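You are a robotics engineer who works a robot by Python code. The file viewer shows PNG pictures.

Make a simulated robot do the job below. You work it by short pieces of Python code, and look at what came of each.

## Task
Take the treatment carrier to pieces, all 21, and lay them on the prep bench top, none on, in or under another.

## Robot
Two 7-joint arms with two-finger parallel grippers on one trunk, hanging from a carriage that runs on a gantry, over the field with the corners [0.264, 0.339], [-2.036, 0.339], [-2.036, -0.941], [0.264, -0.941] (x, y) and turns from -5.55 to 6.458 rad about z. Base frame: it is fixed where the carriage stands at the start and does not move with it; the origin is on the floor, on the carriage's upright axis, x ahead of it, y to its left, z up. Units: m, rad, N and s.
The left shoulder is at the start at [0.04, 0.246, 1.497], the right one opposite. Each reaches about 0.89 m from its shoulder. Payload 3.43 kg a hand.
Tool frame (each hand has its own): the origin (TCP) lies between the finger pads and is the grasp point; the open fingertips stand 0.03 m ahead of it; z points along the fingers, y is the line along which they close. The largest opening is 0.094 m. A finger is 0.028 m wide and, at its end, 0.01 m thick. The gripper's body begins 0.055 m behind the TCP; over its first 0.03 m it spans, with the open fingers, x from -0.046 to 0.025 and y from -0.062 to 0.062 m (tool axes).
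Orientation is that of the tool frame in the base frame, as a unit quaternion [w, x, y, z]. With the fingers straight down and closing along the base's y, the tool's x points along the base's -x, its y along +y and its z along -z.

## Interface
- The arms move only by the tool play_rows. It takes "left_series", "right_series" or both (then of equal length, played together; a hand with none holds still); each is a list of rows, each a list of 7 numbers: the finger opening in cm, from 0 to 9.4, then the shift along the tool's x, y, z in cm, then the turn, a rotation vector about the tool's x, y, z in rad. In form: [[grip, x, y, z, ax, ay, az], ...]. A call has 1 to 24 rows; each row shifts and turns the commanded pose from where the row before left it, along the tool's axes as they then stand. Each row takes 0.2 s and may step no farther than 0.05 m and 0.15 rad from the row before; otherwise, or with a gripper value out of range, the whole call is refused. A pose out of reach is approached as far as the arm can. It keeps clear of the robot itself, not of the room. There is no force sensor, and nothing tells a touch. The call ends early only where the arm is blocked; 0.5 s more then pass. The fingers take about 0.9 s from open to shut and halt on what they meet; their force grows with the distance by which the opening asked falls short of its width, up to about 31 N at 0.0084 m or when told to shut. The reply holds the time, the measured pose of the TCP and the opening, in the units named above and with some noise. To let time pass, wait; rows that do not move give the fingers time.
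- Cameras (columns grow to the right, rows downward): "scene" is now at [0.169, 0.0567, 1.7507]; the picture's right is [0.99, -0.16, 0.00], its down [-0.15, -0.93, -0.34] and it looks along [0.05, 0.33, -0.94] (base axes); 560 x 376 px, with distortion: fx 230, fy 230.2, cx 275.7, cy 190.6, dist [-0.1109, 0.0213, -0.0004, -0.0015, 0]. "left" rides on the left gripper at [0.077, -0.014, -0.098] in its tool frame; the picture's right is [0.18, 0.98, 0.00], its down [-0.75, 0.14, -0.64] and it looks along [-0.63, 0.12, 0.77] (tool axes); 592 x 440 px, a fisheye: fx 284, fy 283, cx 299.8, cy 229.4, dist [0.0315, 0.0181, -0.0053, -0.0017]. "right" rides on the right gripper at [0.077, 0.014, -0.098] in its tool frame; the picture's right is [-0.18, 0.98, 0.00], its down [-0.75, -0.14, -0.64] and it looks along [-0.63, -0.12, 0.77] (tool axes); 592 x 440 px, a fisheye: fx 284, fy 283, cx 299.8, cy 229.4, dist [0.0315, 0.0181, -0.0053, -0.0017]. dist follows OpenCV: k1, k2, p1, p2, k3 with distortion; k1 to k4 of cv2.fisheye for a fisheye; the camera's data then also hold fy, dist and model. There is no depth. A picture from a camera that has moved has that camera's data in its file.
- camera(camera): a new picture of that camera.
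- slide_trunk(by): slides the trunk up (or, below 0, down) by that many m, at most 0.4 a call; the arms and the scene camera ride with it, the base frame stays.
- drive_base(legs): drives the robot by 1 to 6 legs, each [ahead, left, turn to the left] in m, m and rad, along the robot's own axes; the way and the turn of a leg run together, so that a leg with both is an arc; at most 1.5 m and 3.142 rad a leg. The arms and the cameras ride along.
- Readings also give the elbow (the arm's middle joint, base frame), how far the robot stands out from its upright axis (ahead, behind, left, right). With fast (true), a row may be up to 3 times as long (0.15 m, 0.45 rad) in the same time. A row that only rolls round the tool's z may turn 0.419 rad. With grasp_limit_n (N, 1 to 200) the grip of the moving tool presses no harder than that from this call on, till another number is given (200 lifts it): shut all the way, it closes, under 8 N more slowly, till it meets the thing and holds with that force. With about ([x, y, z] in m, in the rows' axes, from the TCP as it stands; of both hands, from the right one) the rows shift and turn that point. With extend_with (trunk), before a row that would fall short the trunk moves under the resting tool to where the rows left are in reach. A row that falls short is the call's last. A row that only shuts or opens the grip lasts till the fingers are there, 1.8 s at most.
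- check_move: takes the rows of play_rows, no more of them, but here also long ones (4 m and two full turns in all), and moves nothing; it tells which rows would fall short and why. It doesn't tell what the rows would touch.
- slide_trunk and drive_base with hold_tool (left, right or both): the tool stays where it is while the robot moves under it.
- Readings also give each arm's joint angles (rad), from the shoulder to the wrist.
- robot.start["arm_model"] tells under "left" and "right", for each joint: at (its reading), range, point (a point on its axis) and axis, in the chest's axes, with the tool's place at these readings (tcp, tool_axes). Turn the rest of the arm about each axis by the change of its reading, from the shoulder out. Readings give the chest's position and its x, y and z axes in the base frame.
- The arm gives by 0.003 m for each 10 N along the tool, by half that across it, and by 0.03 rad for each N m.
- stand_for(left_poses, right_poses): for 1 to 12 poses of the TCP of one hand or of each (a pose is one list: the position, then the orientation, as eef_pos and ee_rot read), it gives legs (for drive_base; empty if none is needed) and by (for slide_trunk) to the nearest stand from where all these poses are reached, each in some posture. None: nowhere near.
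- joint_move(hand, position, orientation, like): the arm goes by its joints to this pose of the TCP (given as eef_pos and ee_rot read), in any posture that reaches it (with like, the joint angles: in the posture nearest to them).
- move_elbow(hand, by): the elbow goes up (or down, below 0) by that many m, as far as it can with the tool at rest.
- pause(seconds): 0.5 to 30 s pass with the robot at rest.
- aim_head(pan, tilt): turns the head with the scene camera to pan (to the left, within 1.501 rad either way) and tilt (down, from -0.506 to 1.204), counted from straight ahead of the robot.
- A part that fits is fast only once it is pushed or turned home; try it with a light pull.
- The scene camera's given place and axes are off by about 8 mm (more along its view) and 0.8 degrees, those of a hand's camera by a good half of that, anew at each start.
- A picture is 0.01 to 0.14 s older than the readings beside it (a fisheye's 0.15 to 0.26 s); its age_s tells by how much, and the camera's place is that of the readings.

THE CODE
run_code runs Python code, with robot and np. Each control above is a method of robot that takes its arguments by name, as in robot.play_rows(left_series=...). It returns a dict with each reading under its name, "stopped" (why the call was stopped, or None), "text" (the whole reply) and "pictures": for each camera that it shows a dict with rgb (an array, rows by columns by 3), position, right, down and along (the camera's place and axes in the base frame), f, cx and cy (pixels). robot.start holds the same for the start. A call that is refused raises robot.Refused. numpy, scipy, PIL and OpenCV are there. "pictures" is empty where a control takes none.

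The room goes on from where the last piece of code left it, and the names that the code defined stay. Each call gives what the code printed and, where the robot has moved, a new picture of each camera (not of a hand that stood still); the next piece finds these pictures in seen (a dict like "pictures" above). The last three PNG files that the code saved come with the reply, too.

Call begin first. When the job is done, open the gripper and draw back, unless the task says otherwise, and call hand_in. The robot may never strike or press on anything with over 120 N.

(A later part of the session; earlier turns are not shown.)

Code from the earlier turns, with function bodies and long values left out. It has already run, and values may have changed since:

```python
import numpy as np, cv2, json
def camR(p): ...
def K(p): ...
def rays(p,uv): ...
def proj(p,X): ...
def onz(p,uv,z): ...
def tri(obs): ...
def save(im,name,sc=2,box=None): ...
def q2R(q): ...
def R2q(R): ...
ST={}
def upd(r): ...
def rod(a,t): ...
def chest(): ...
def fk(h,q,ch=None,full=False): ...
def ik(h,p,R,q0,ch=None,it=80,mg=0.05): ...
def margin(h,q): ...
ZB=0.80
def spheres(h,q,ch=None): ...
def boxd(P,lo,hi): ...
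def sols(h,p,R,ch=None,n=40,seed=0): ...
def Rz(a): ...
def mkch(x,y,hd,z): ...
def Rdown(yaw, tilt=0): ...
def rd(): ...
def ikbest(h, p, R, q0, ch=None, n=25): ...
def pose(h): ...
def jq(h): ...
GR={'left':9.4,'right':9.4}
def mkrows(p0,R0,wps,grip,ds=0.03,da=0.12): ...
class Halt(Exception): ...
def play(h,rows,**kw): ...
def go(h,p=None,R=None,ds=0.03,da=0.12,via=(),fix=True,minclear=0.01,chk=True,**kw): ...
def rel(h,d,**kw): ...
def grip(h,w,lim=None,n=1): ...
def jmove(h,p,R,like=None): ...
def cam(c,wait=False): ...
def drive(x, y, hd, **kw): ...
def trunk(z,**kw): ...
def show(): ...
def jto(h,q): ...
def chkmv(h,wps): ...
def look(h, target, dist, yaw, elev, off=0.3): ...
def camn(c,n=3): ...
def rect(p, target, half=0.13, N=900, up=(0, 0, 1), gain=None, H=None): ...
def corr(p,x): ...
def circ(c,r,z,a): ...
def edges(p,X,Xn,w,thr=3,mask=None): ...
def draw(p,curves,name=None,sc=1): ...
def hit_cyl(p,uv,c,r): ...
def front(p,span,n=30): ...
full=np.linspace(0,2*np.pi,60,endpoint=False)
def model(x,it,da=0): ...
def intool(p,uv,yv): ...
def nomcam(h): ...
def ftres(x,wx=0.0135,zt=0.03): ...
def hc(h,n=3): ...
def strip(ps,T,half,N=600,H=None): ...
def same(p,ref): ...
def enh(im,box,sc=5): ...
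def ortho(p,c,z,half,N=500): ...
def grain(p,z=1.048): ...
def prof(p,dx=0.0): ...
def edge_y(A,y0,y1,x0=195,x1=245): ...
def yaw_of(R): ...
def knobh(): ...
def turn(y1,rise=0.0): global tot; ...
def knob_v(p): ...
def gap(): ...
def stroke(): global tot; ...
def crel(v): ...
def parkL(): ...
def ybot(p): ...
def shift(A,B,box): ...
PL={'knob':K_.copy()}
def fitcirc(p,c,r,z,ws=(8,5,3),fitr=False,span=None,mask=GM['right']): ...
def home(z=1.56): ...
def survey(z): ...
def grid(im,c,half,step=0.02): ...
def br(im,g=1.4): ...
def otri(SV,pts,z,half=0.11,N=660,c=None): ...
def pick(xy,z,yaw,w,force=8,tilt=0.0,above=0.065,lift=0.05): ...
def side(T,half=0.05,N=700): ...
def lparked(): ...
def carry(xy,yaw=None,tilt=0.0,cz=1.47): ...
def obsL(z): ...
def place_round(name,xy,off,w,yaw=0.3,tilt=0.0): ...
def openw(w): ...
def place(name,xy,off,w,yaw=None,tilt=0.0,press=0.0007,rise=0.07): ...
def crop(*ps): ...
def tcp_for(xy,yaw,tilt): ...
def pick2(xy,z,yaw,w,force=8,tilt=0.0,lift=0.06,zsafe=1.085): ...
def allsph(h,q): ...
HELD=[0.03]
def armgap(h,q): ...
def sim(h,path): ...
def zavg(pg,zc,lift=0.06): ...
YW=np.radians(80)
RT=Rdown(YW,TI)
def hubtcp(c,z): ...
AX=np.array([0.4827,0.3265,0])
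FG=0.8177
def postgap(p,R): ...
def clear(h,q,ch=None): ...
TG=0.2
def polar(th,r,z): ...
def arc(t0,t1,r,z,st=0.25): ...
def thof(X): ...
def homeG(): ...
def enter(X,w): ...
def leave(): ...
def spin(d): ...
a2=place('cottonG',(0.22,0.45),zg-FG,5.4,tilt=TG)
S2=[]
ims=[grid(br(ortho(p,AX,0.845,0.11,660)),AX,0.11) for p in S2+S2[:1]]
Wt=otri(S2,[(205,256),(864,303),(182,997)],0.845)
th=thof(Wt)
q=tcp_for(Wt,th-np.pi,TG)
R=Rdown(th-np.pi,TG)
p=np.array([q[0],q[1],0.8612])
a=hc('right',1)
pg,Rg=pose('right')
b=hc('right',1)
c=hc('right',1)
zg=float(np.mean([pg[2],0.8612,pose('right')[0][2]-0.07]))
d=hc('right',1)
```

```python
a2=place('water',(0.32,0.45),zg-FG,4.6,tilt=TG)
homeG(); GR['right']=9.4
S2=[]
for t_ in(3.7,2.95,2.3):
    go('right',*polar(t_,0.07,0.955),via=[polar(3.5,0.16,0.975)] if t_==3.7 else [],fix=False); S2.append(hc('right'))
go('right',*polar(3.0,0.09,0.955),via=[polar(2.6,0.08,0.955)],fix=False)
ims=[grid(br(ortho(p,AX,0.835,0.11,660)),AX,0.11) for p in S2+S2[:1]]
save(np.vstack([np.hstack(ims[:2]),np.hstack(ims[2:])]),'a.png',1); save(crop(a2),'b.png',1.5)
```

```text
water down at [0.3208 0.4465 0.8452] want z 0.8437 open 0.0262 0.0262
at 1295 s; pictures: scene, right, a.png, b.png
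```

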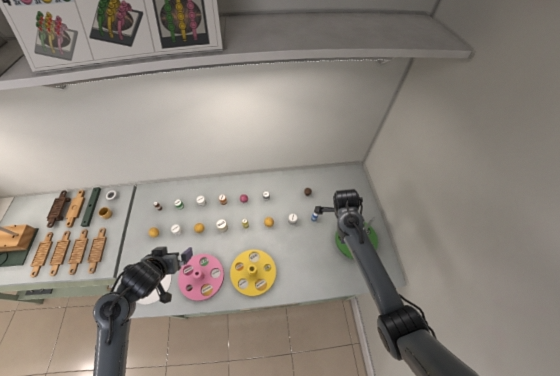

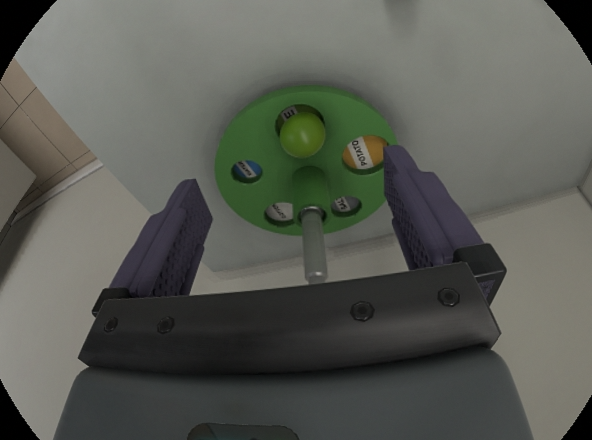

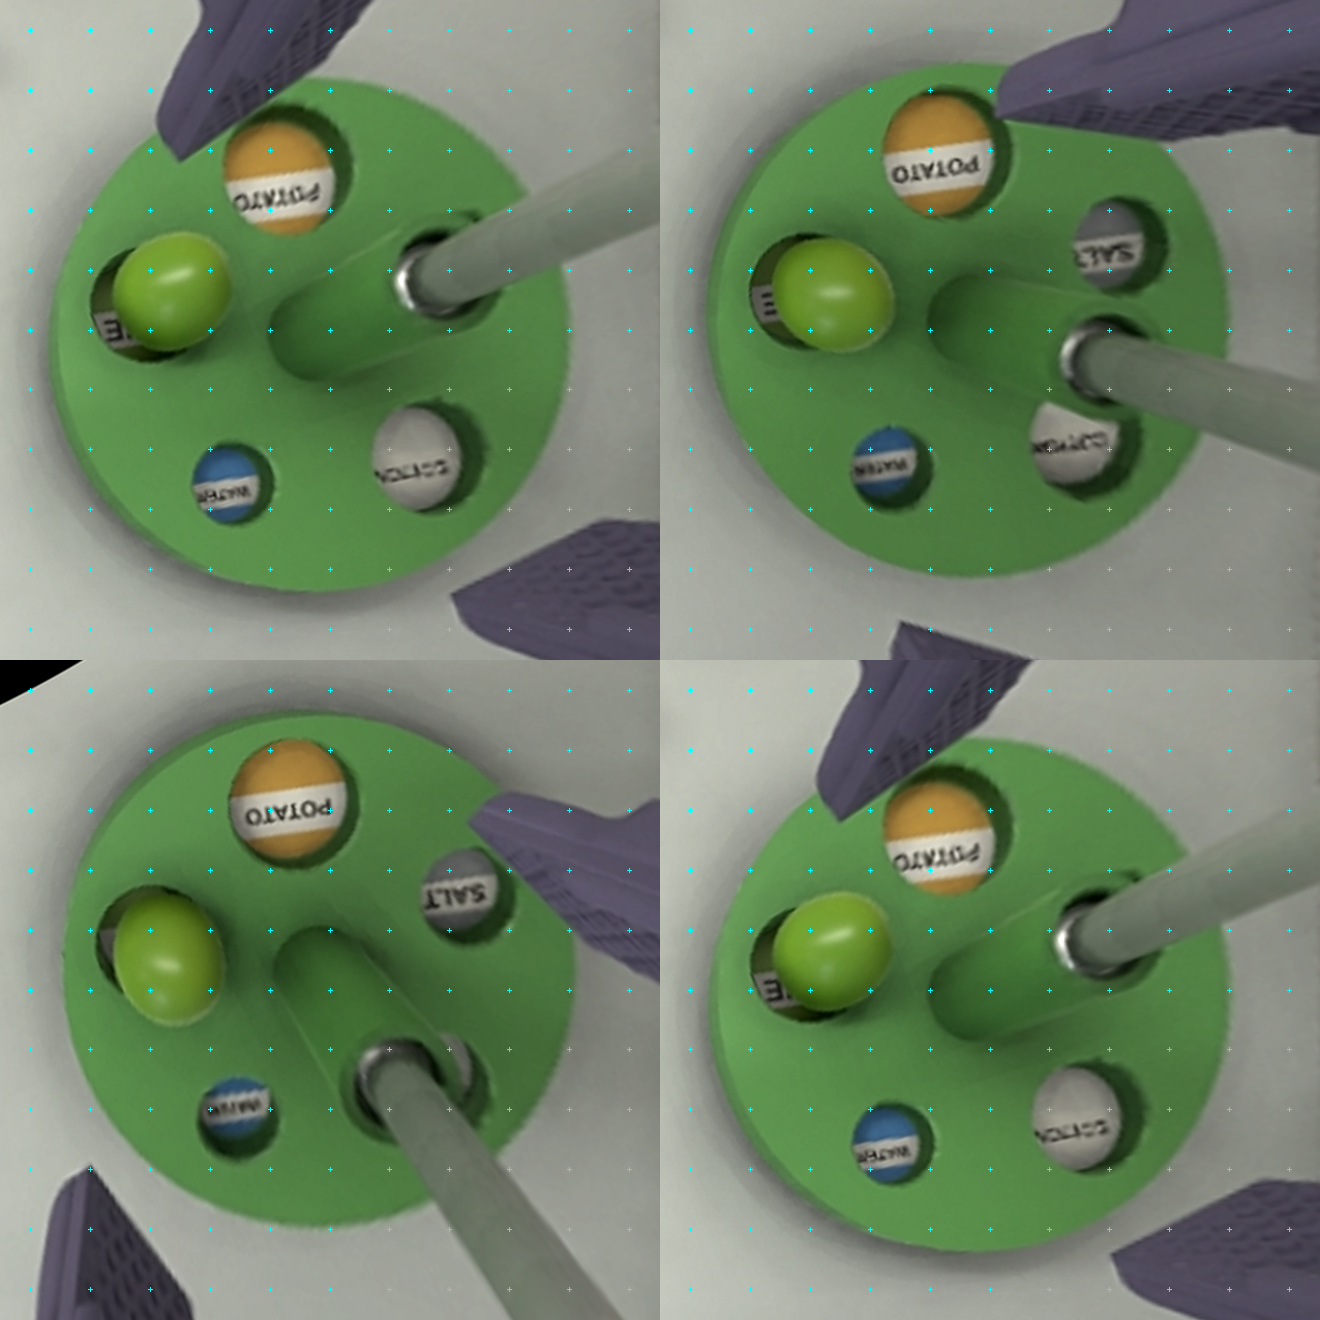

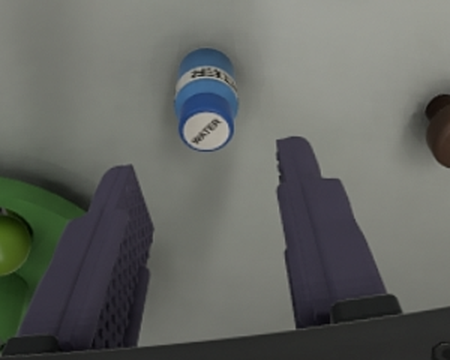

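```python
Lm=otri(S2,[(172,291),(833,295),(168,958)],0.835)
GR['right']=5.0; th=thof(Lm); dr=np.array([np.cos(th),np.sin(th)])
q=Lm[:2]+(0.025*np.sin(TG)-0.002)*dr
pg,Rg,a=pick(q,0.8595,th-np.pi,5.0,8,TG,above=0.06,lift=0.07); zg=zavg(pg,0.8595,0.07); b=hc('right',2)
assert 0.028<ST['right_opening']<0.042
leave()
go('right',[0.30,0.28,0.99],Rdown(0.45,TG),fix=False)
t=pose('right')[0]
go('left',*look('left',t-[0,0,0.03],0.29,0.45,0.0,0.45),fix=False)
i1=side(t-[0,0,0.025],0.04,600)
go('right',t,Rdown(1.35,TG),fix=False); t=pose('right')[0]
i2=side(t-[0,0,0.025],0.04,600)
save(np.hstack([i1,i2]),'a.png',1); save(crop(a,b),'b.png',2); print(zg,t,ST['right_opening'])
```

```text
[0.4287 0.3384 0.8377] r 0.0553 th 167.5 [0.3 0.4 0.6]
gripped at [0.4263 0.3386 0.8586] width 0.0355 now 0.0355 [0.4275 0.3386 0.9276]
0.8585666666666668 [0.303  0.2806 0.9927] 0.0355
at 1316 s; pictures: scene, right, left, a.png, b.png
```

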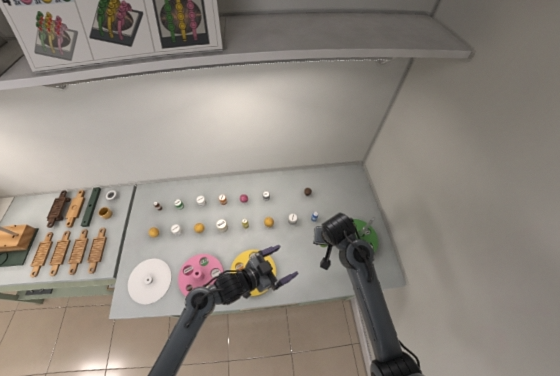

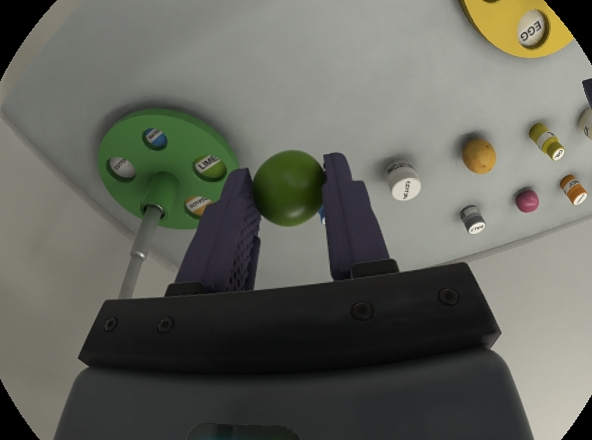

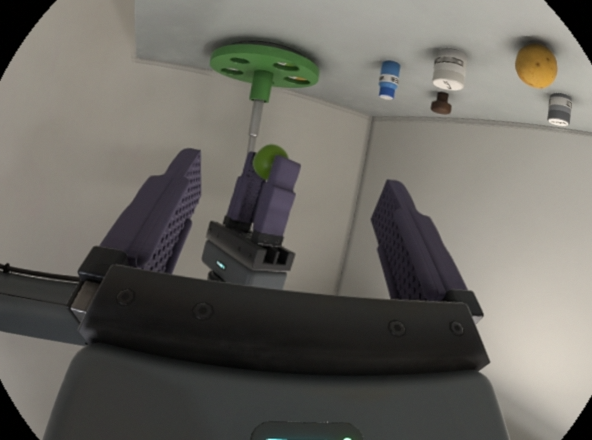

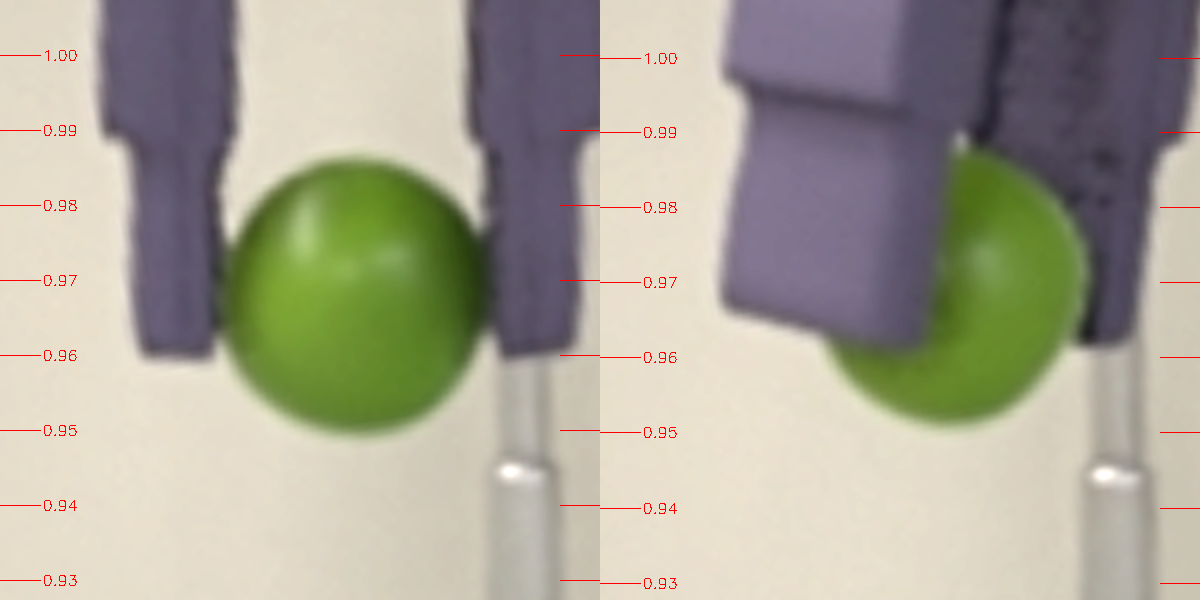

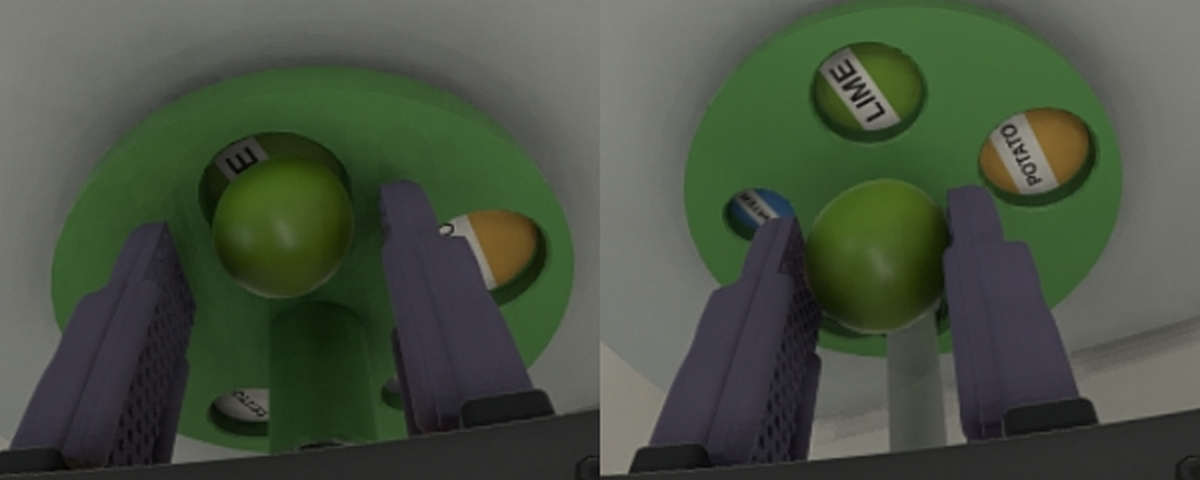

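```python
parkL()
ims=place_round('lime',(0.22,0.58),0.0418,5.0,yaw=0.3,tilt=TG)
upd(robot.pause(seconds=2)); ims.append(cam('right'))
save(np.hstack([x['rgb'][110:270,215:365] for x in ims]),'a.png',3)
```

```text
lime [0.2205 0.5833 0.8414] 0.8418 0.0355 0.0355
at 1336 s; pictures: scene, right, left, a.png
```

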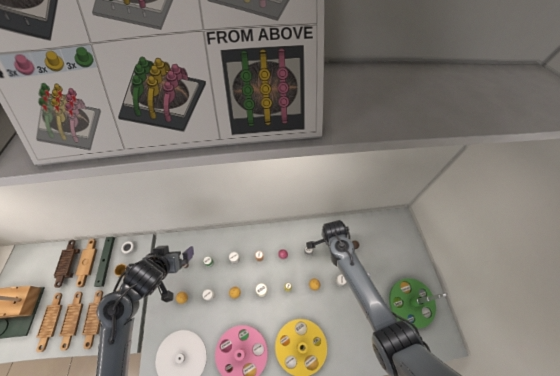

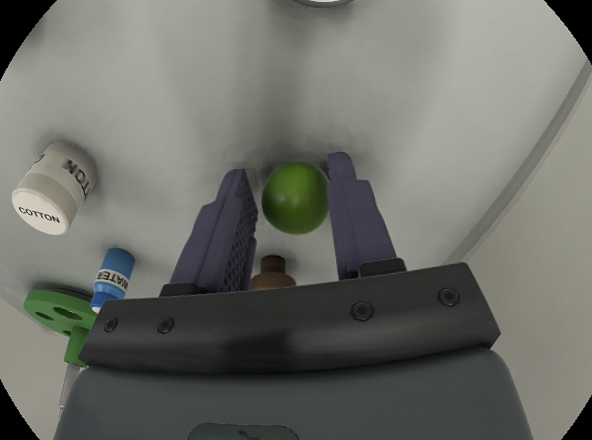

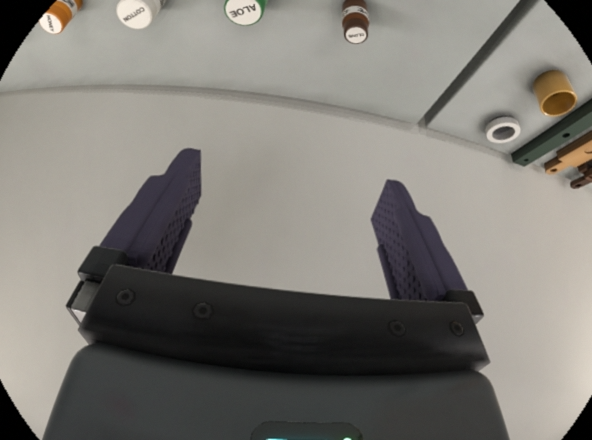

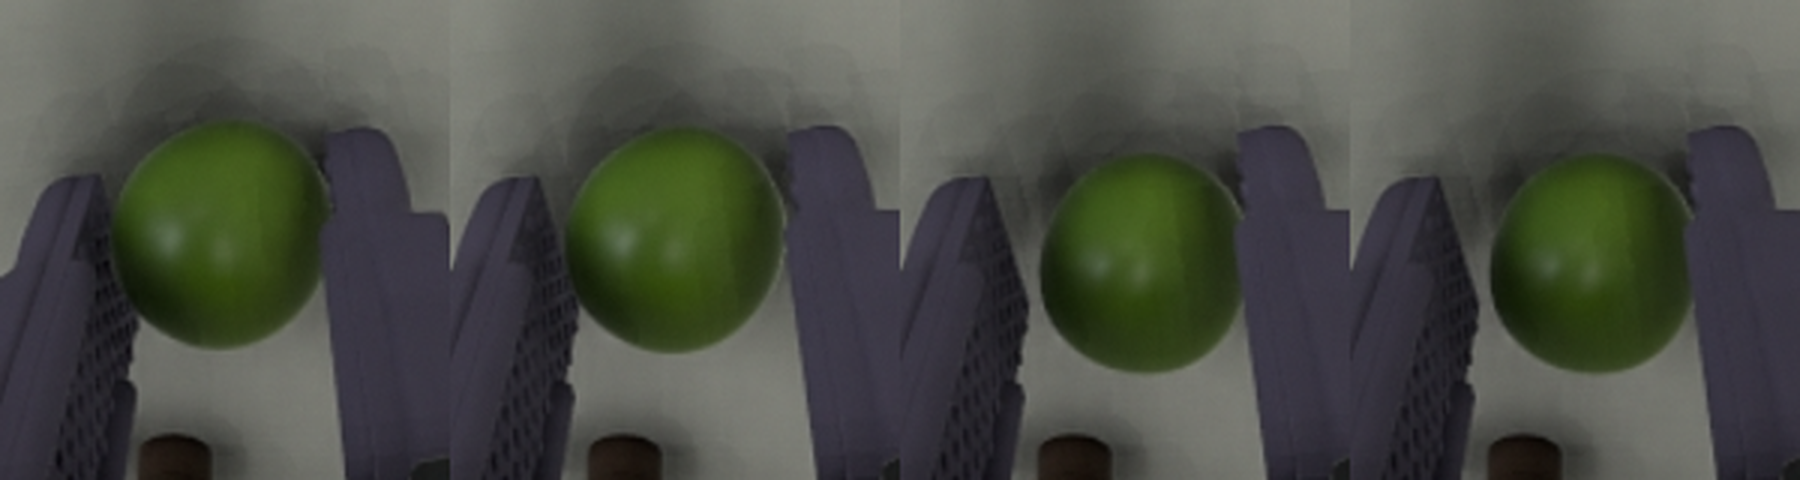

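```python
ims=[]
for w in(4.6,5.6,7.0):
    openw(w); upd(robot.pause(seconds=2)); ims.append(cam('right'))
upd(robot.pause(seconds=3)); ims.append(cam('right'))
save(np.hstack([x['rgb'][110:270,215:365] for x in ims]),'a.png',3)
```

```text
at 1348 s; pictures: scene, right, a.png
```

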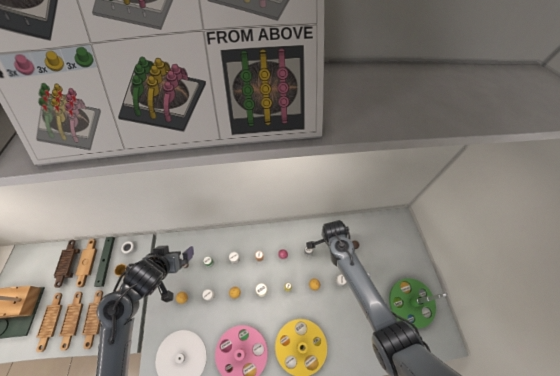

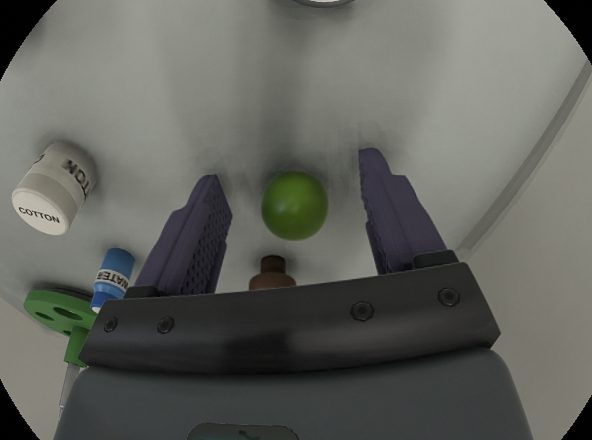

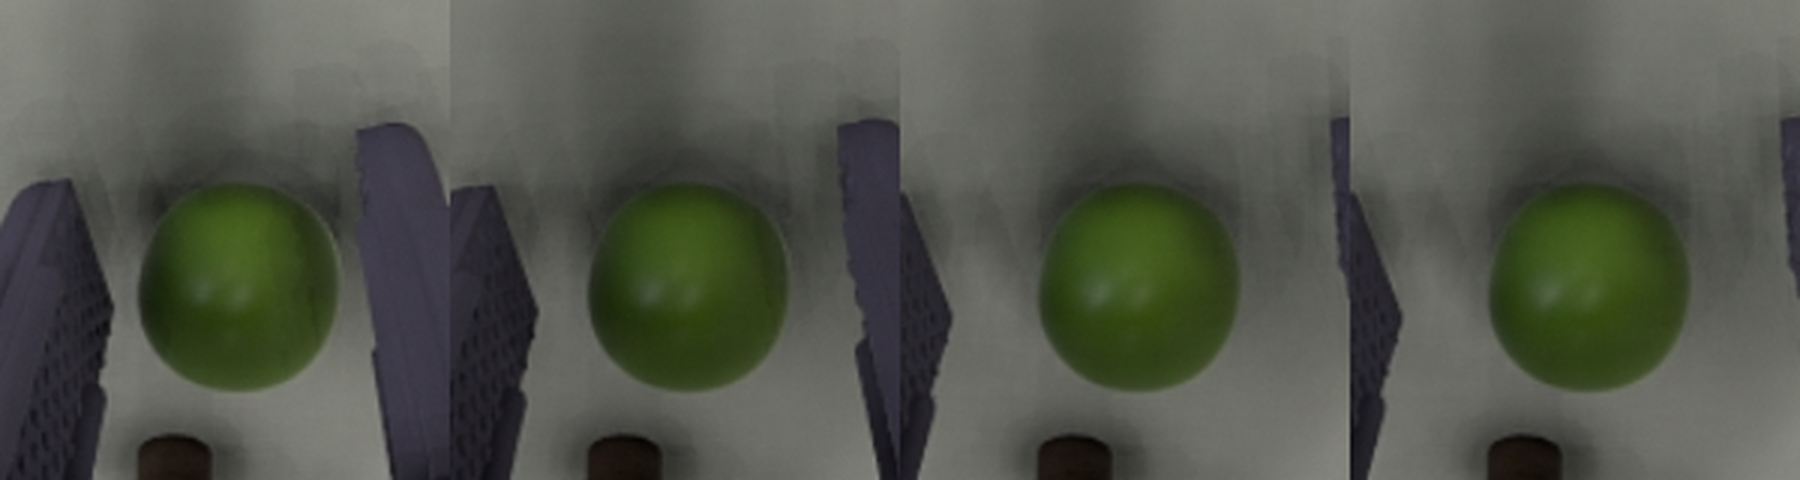

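```python
rel('right',[0,0,0.04],ds=0.01); rel('right',[0,0,0.04],ds=0.02)
go('right',crel([0.52,-0.22,-0.47]),Rdown(1.2,0.3),fix=False)
drive(0.04,-0.36,np.pi/2)
GR['right']=5.6
go('right',[0.36,0.19,1.03],RT,fix=False); print(ST['right_elbow'],ST['stands out'])
trunk(1.40)
for z in(0.8617,1.0,1.105):
    q_,ok=ikbest('right',hubtcp(AX,z),RT,jq('right')); print(z,ok,q_,clear('right',q_))
go('right',hubtcp(AX,0.8617)-0.09*RT[:,2],RT); print(ST['right_elbow'],ST['stands out'])
a=hc('right'); xx,e,n=fitcirc(a,AX,0.0895,0.8257,span=YW+np.linspace(-1.7,1.7,40)); print(xx,e,n)
save(draw(a,[circ(AX,0.0895,0.8257,full),circ(AX,0.0165,0.8742,full)],sc=2),'b.png',1)
go('left',*look('left',AX+[0,0,0.93],0.40,0.6,0.15,0.45),fix=False)
go('right',hubtcp(AX,0.8617)-0.03*RT[:,2],RT,ds=0.012)
La=hc('left'); save(rect(La,AX+[0,0,0.91],0.15,800),'a.png',1); show()
```

```text
[0.4474, -0.2876, 1.1666] [0.571, 0.094, 0.41, 0.484]
0.8617 True [ 0.4067  0.4495 -0.2349  0.9533 -0.2326 -0.4995  0.6214] (0.014631469803847068, 'post-hand')
1.0 True [ 0.363   0.5189 -0.0525  1.3661 -0.5097 -0.8412  0.7805] (0.03778880887623321, 'post-hand')
1.105 True [ 0.4661  0.4278  0.175   1.5077 -0.8232 -1.101   0.8438] (0.08126065817350625, 'wx')
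[0.4575, -0.2374, 1.1126] [0.634, 0.094, 0.41, 0.488]
[0.4852 0.3292 0.0895] 0.29283083310760816 35
left [0.25   0.1868 0.9987] open 0.0939 q [ 0.405 -0.129 -0.731  1.293 -0.382 -0.651  0.255] clear (0.15556172712206676, 'bench')
right [0.4775 0.2948 0.8935] open 0.0583 q [ 0.297  0.476 -0.169  1.15  -0.267 -0.586  0.648] clear (0.03644990400808823, 'post-hand')
base [0.0365, -0.3391, 1.567] chest z 1.3994 t 1371.0
at 1371 s; pictures: scene, right, left, b.png, a.png
```

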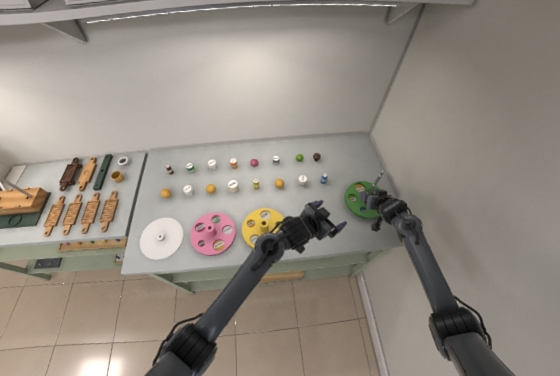

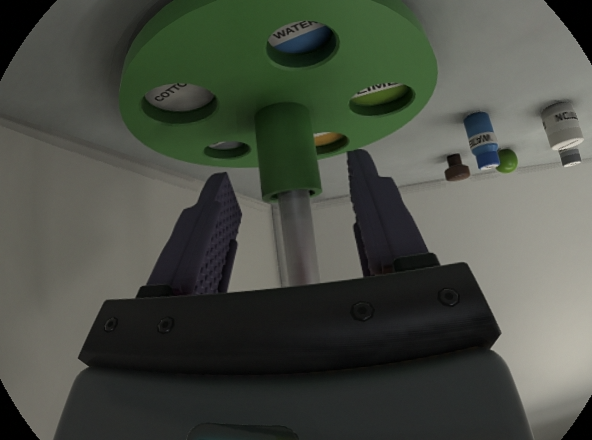

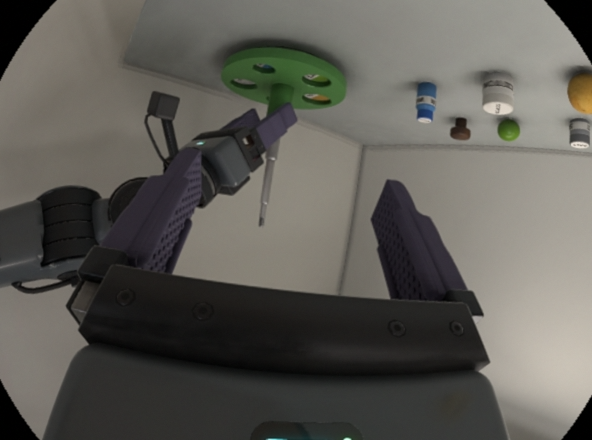

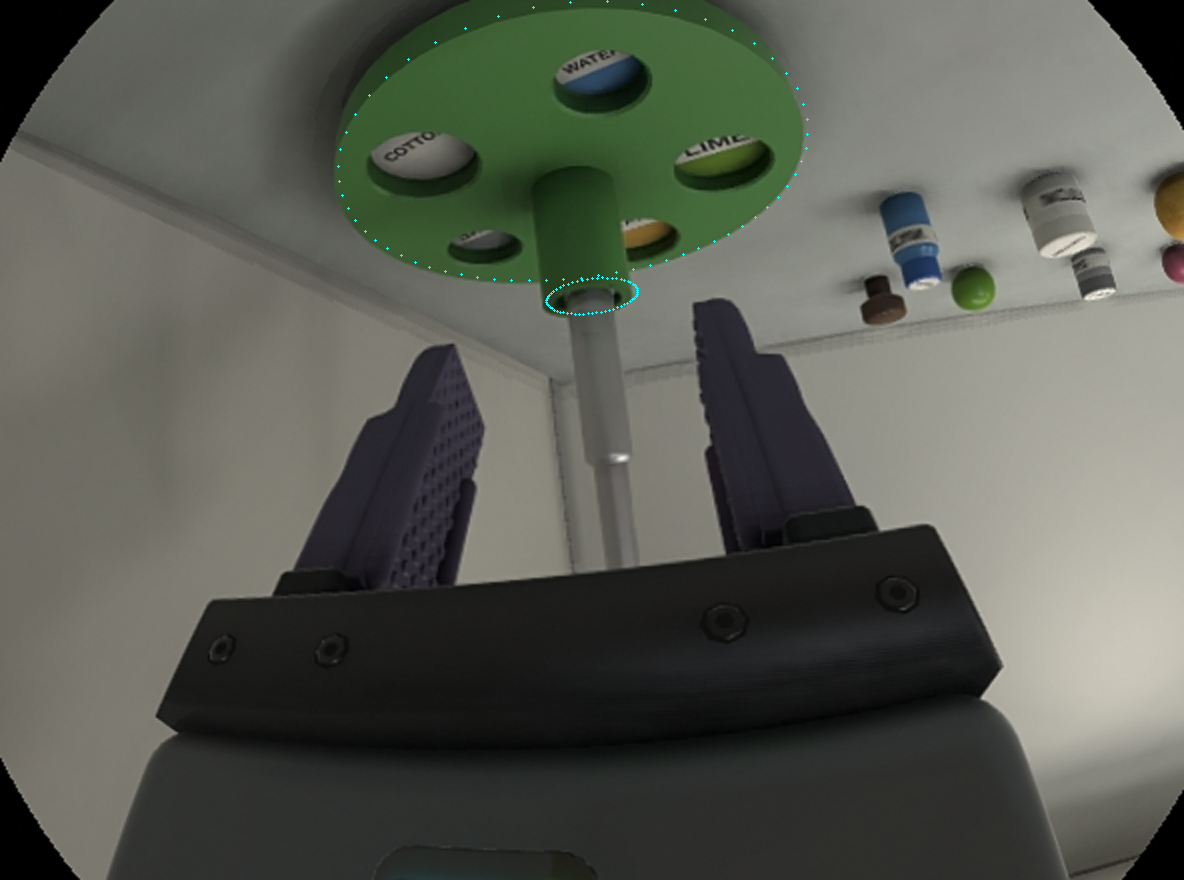

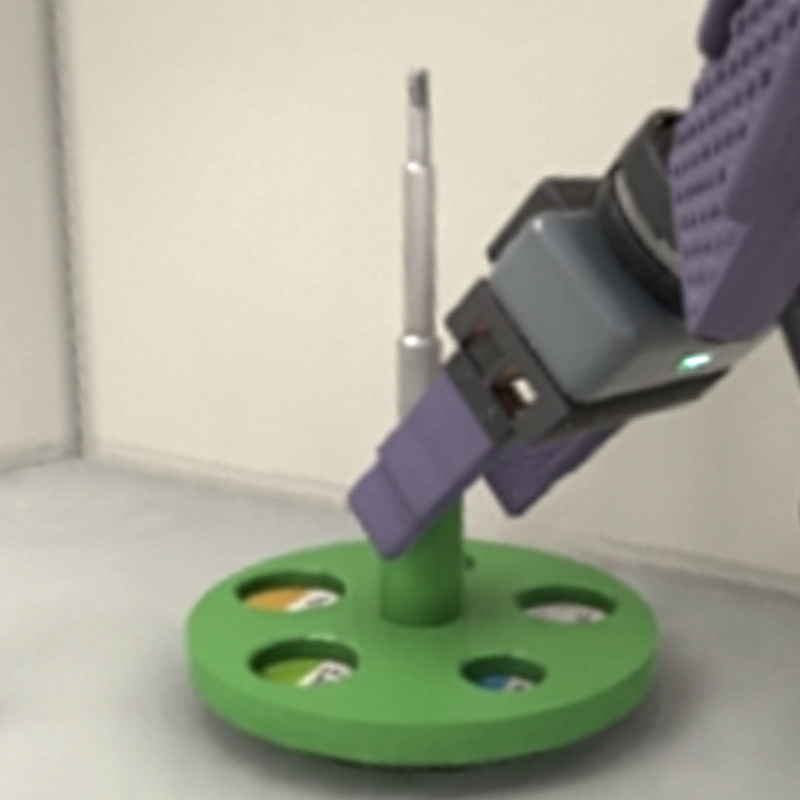

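```python
cG=AX+[0.0008,0.001,0]
go('right',hubtcp(cG,0.862),RT,ds=0.006)
La=hc('left')
grip('right',0,lim=22); play('right',[[0,0,0,0,0,0,0]]*2); pg,Rg=pose('right'); print(pg,hubtcp(cG,0.862),ST['right_opening'])
rel('right',[0,0,0.012],ds=0.002); print(pose('right')[0]); Lb=same(hc('left'),La)
rel('right',[0,0,0.018],ds=0.003); print(pose('right')[0]); Lc=same(hc('left'),La)
save(strip([La,Lb,Lc],AX+[0,0,0.90],0.15),'a.png',1)
```

```text
[0.4805 0.3166 0.8735] [0.4817 0.3171 0.8726] 0.0326
[0.4832 0.3163 0.8867]
[0.4806 0.316  0.9036]
at 1381 s; pictures: scene, right, a.png
```

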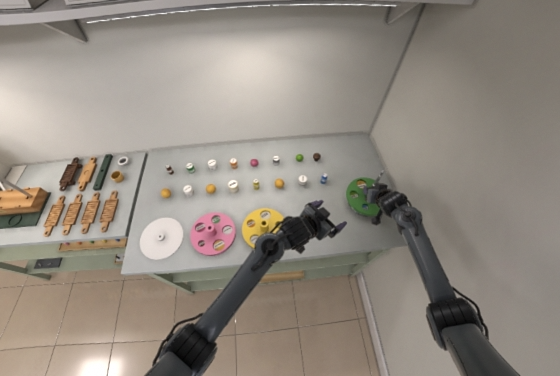

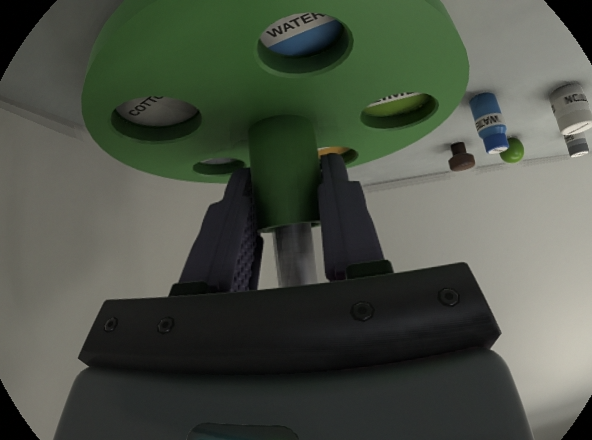

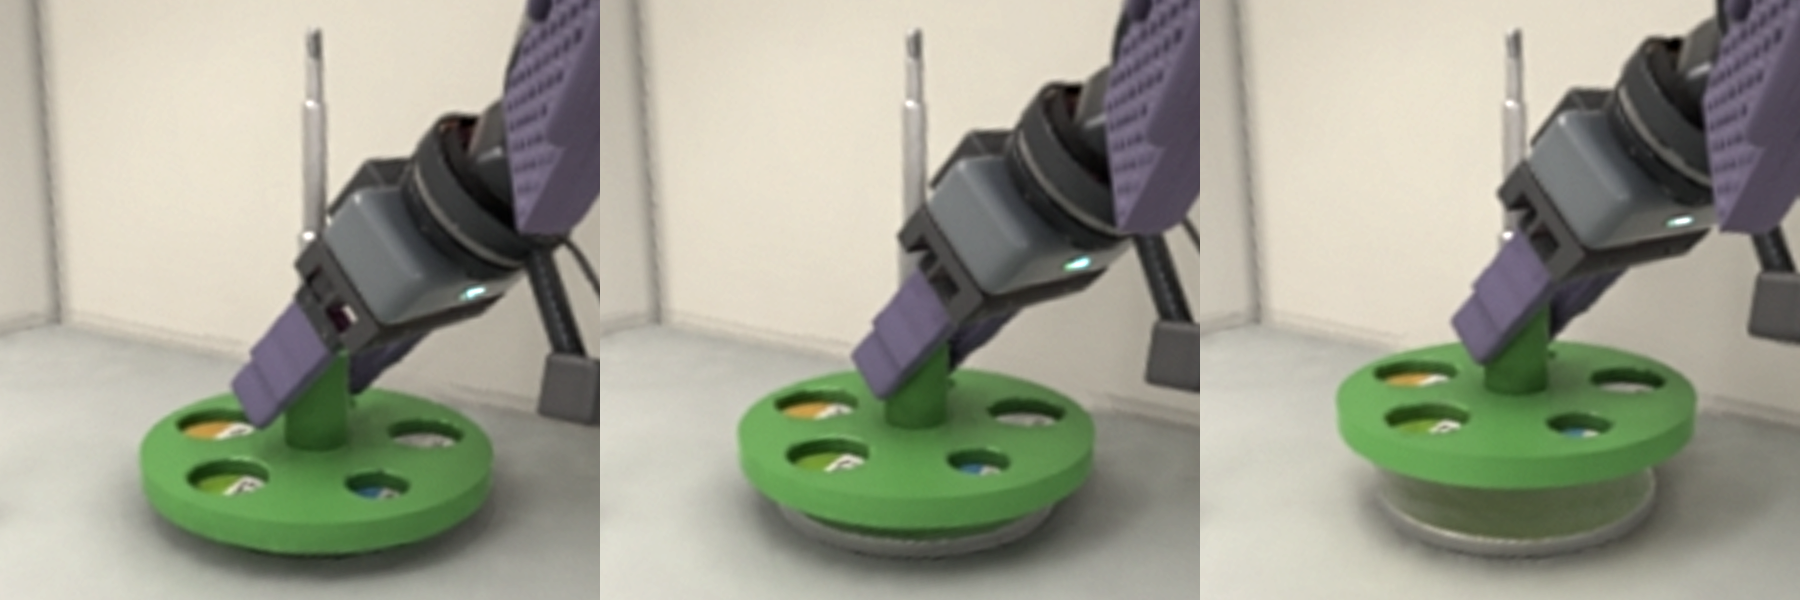

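```python
Ls=[]
for dz in(0.04,0.06):
    rel('right',[0,0,dz],ds=0.003); print(pose('right')[0],ST['right_opening'],ST['right_elbow'],ST['stands out']); Ls.append(same(hc('left'),La))
save(strip([La]+Ls,AX+[0,0,0.92],0.16),'a.png',1)
```

```text
[0.4806 0.3146 0.9442] 0.0326 [0.4477, -0.1715, 1.1311] [0.693, 0.094, 0.31, 0.497]
[0.4818 0.317  1.0007] 0.0326 [0.454, -0.1736, 1.1353] [0.695, 0.094, 0.31, 0.508]
at 1390 s; pictures: scene, right, a.png
```

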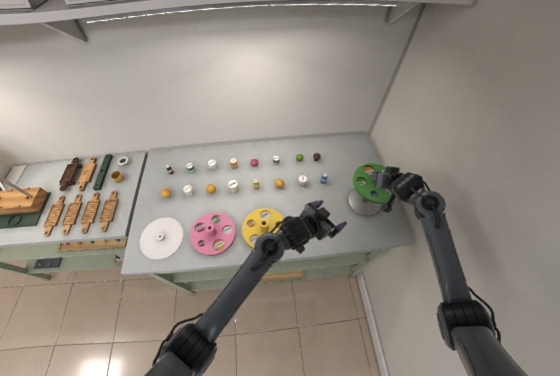

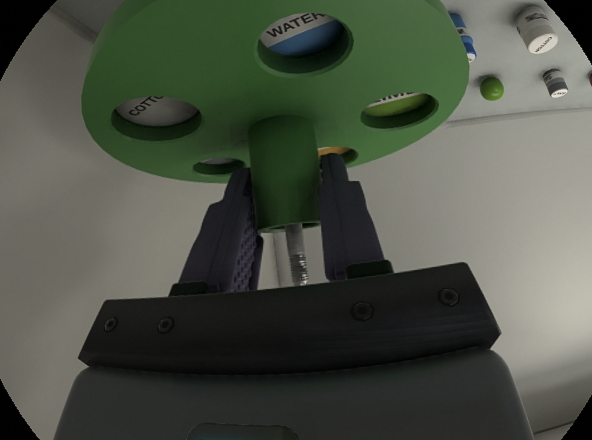

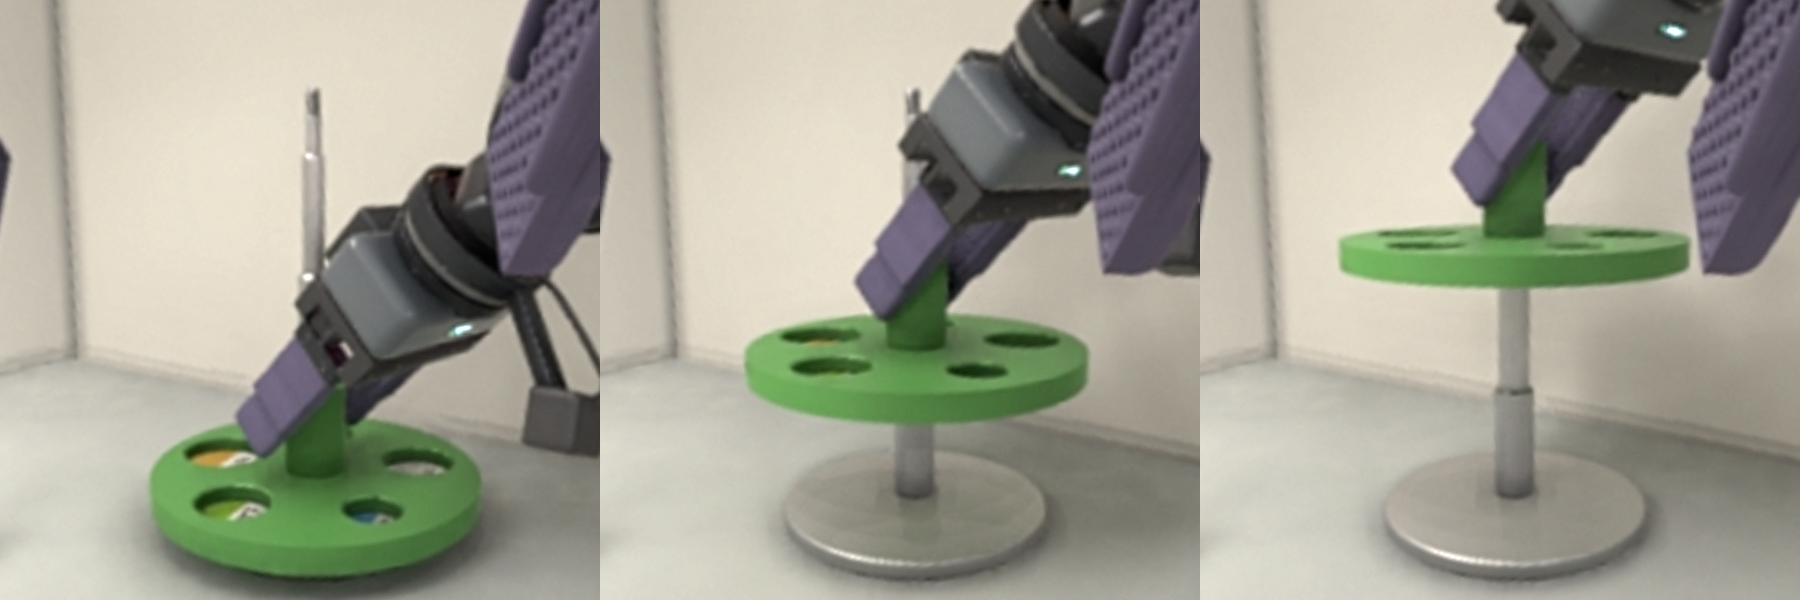

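```python
rel('right',[0,0,0.117],ds=0.005); print(pose('right')[0],ST['right_opening'],ST['right_elbow'],ST['stands out'])
Lc=same(hc('left'),La); save(rect(Lc,AX+[0,0,0.95],0.18,700),'a.png',1)
assert pose('right')[0][2]>1.11
parkL(); HELD[0]=0.1; offG=0.0606
go('right',[0.33,0.28,pose('right')[0][2]],RT,ds=0.015,fix=False); print(ST['right_elbow'],ST['stands out'])
D_=np.array([0.25,0.245,0]); drive(-0.05,-0.39,np.pi/2)
pt=hubtcp(D_,0); pt[2]=ZB+offG
go('right',[pt[0],pt[1],1.08],RT,ds=0.02,fix=False)
go('right',pt+[0,0,0.07],RT,ds=0.02,fix=False)
go('right',pt+[0,0,0.012],RT,ds=0.012); show()
```

```text
[0.4814 0.3175 1.1183] 0.0326 [0.4454, -0.1392, 1.1444] [0.696, 0.094, 0.31, 0.527]
[0.4028, -0.1527, 1.1153] [0.66, 0.094, 0.42, 0.43]
left [-0.3466  0.067   0.9557] open 0.0939 q [-0.202  0.326  0.082  1.998 -0.658 -1.096  0.784] clear (0.2069816527235855, 'bench')
right [0.2483 0.2352 0.873 ] open 0.0326 q [ 0.367  0.497 -0.684  1.272 -0.003 -0.735  0.944] clear (0.05539539014808606, 'bench')
base [-0.0402, -0.3935, 1.568] chest z 1.3996 t 1409.7
at 1410 s; pictures: scene, right, left, a.png
```

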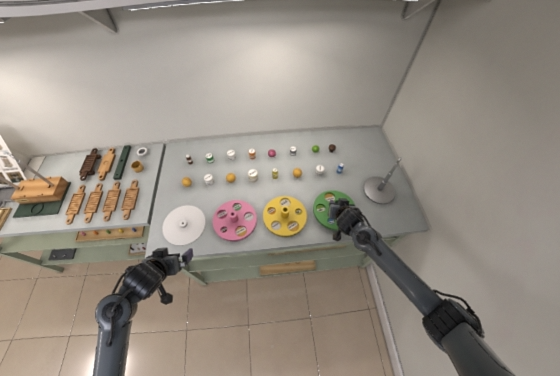

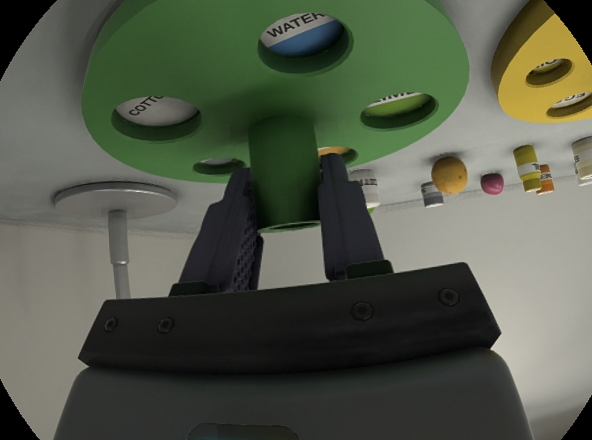

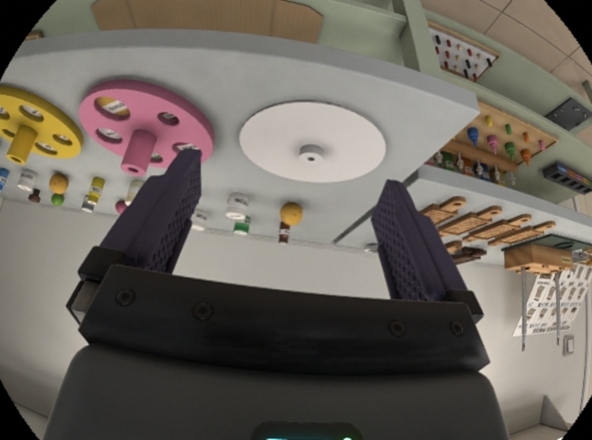

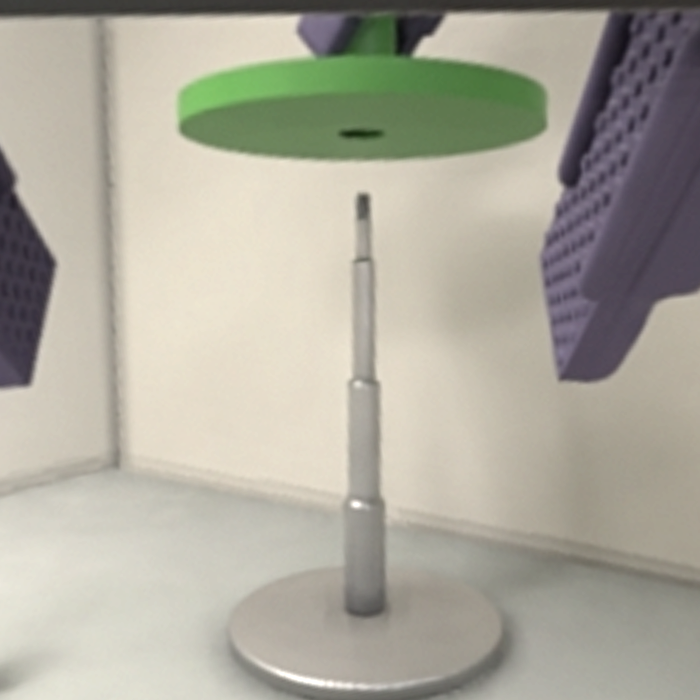

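```python
rel('right',[0,0,-0.013],ds=0.002); rd(); print(pose('right')[0],pt)
grip('right',3.8); rd(); rd(); openw(5.8); rd(); HELD[0]=0.03; PL['green']=D_.copy()
rel('right',-0.05*RT[:,2]+[0,0,0.02],ds=0.01); rel('right',[0,0,0.06],ds=0.02)
a=hc('right'); print(fitcirc(a,D_,0.0895,0.8135,fitr=True))
grip('right',9.4,lim=200)
trunk(1.58)
go('right',crel([0.50,-0.27,-0.46]),Rdown(np.pi/2,0.25),fix=False)
drive(-0.05,-0.2,np.pi/2)
O1=hc('right'); 
drive(-0.42,-0.2,np.pi/2)
O2=hc('right')
drive(0.0,-0.52,np.pi/2); upd(robot.aim_head(pan=0,tilt=0.85))
Sx=camn('scene',5)
def ortho2(p,x0,x1,y0,y1,z,ppm=1300):
    u,v=np.meshgrid(np.arange(x0,x1,1/ppm),np.arange(y1,y0,-1/ppm))
    m=proj(p,np.stack([u.ravel(),v.ravel(),np.full(u.size,z)],1)).reshape(*u.shape,2).astype(np.float32)
    return cv2.remap(p['rgb'],m[...,0],m[...,1],cv2.INTER_CUBIC)
save(br(ortho2(Sx,-0.62,0.70,0.03,0.8,0.80),1.2),'a.png',1)
save(np.hstack([O2['rgb'][::-1,::-1],O1['rgb'][::-1,::-1]]),'b.png',1.6); print(len(PL)+1,list(PL)); show()
```

```text
[0.2491 0.2353 0.8605] [0.2482 0.2346 0.8606]
(array([0.2503, 0.2442, 0.0889]), 0.10736610932669981, 36)
21 ['knob', 'lid', 'clove', 'potatoP', 'onion', 'aloe', 'cottonP', 'pink', 'cottonY', 'potatoY', 'honey', 'egg', 'oil', 'yellow', 'salt', 'potatoG', 'cottonG', 'water', 'lime', 'green']
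left [-0.301  -0.0656  1.136 ] open 0.0939 q [-0.202  0.326  0.082  1.998 -0.658 -1.096  0.785] clear (0.4256456037239893, 'bench')
right [ 0.2697 -0.0268  1.1203] open 0.0936 q [ 0.232 -0.012  0.309  1.595 -1.395 -1.576  1.077] clear (0.24287778951751027, 'wx')
base [0.0, -0.5257, 1.565] chest z 1.5798 t 1437.2
at 1437 s; pictures: scene, right, left, a.png, b.png
```

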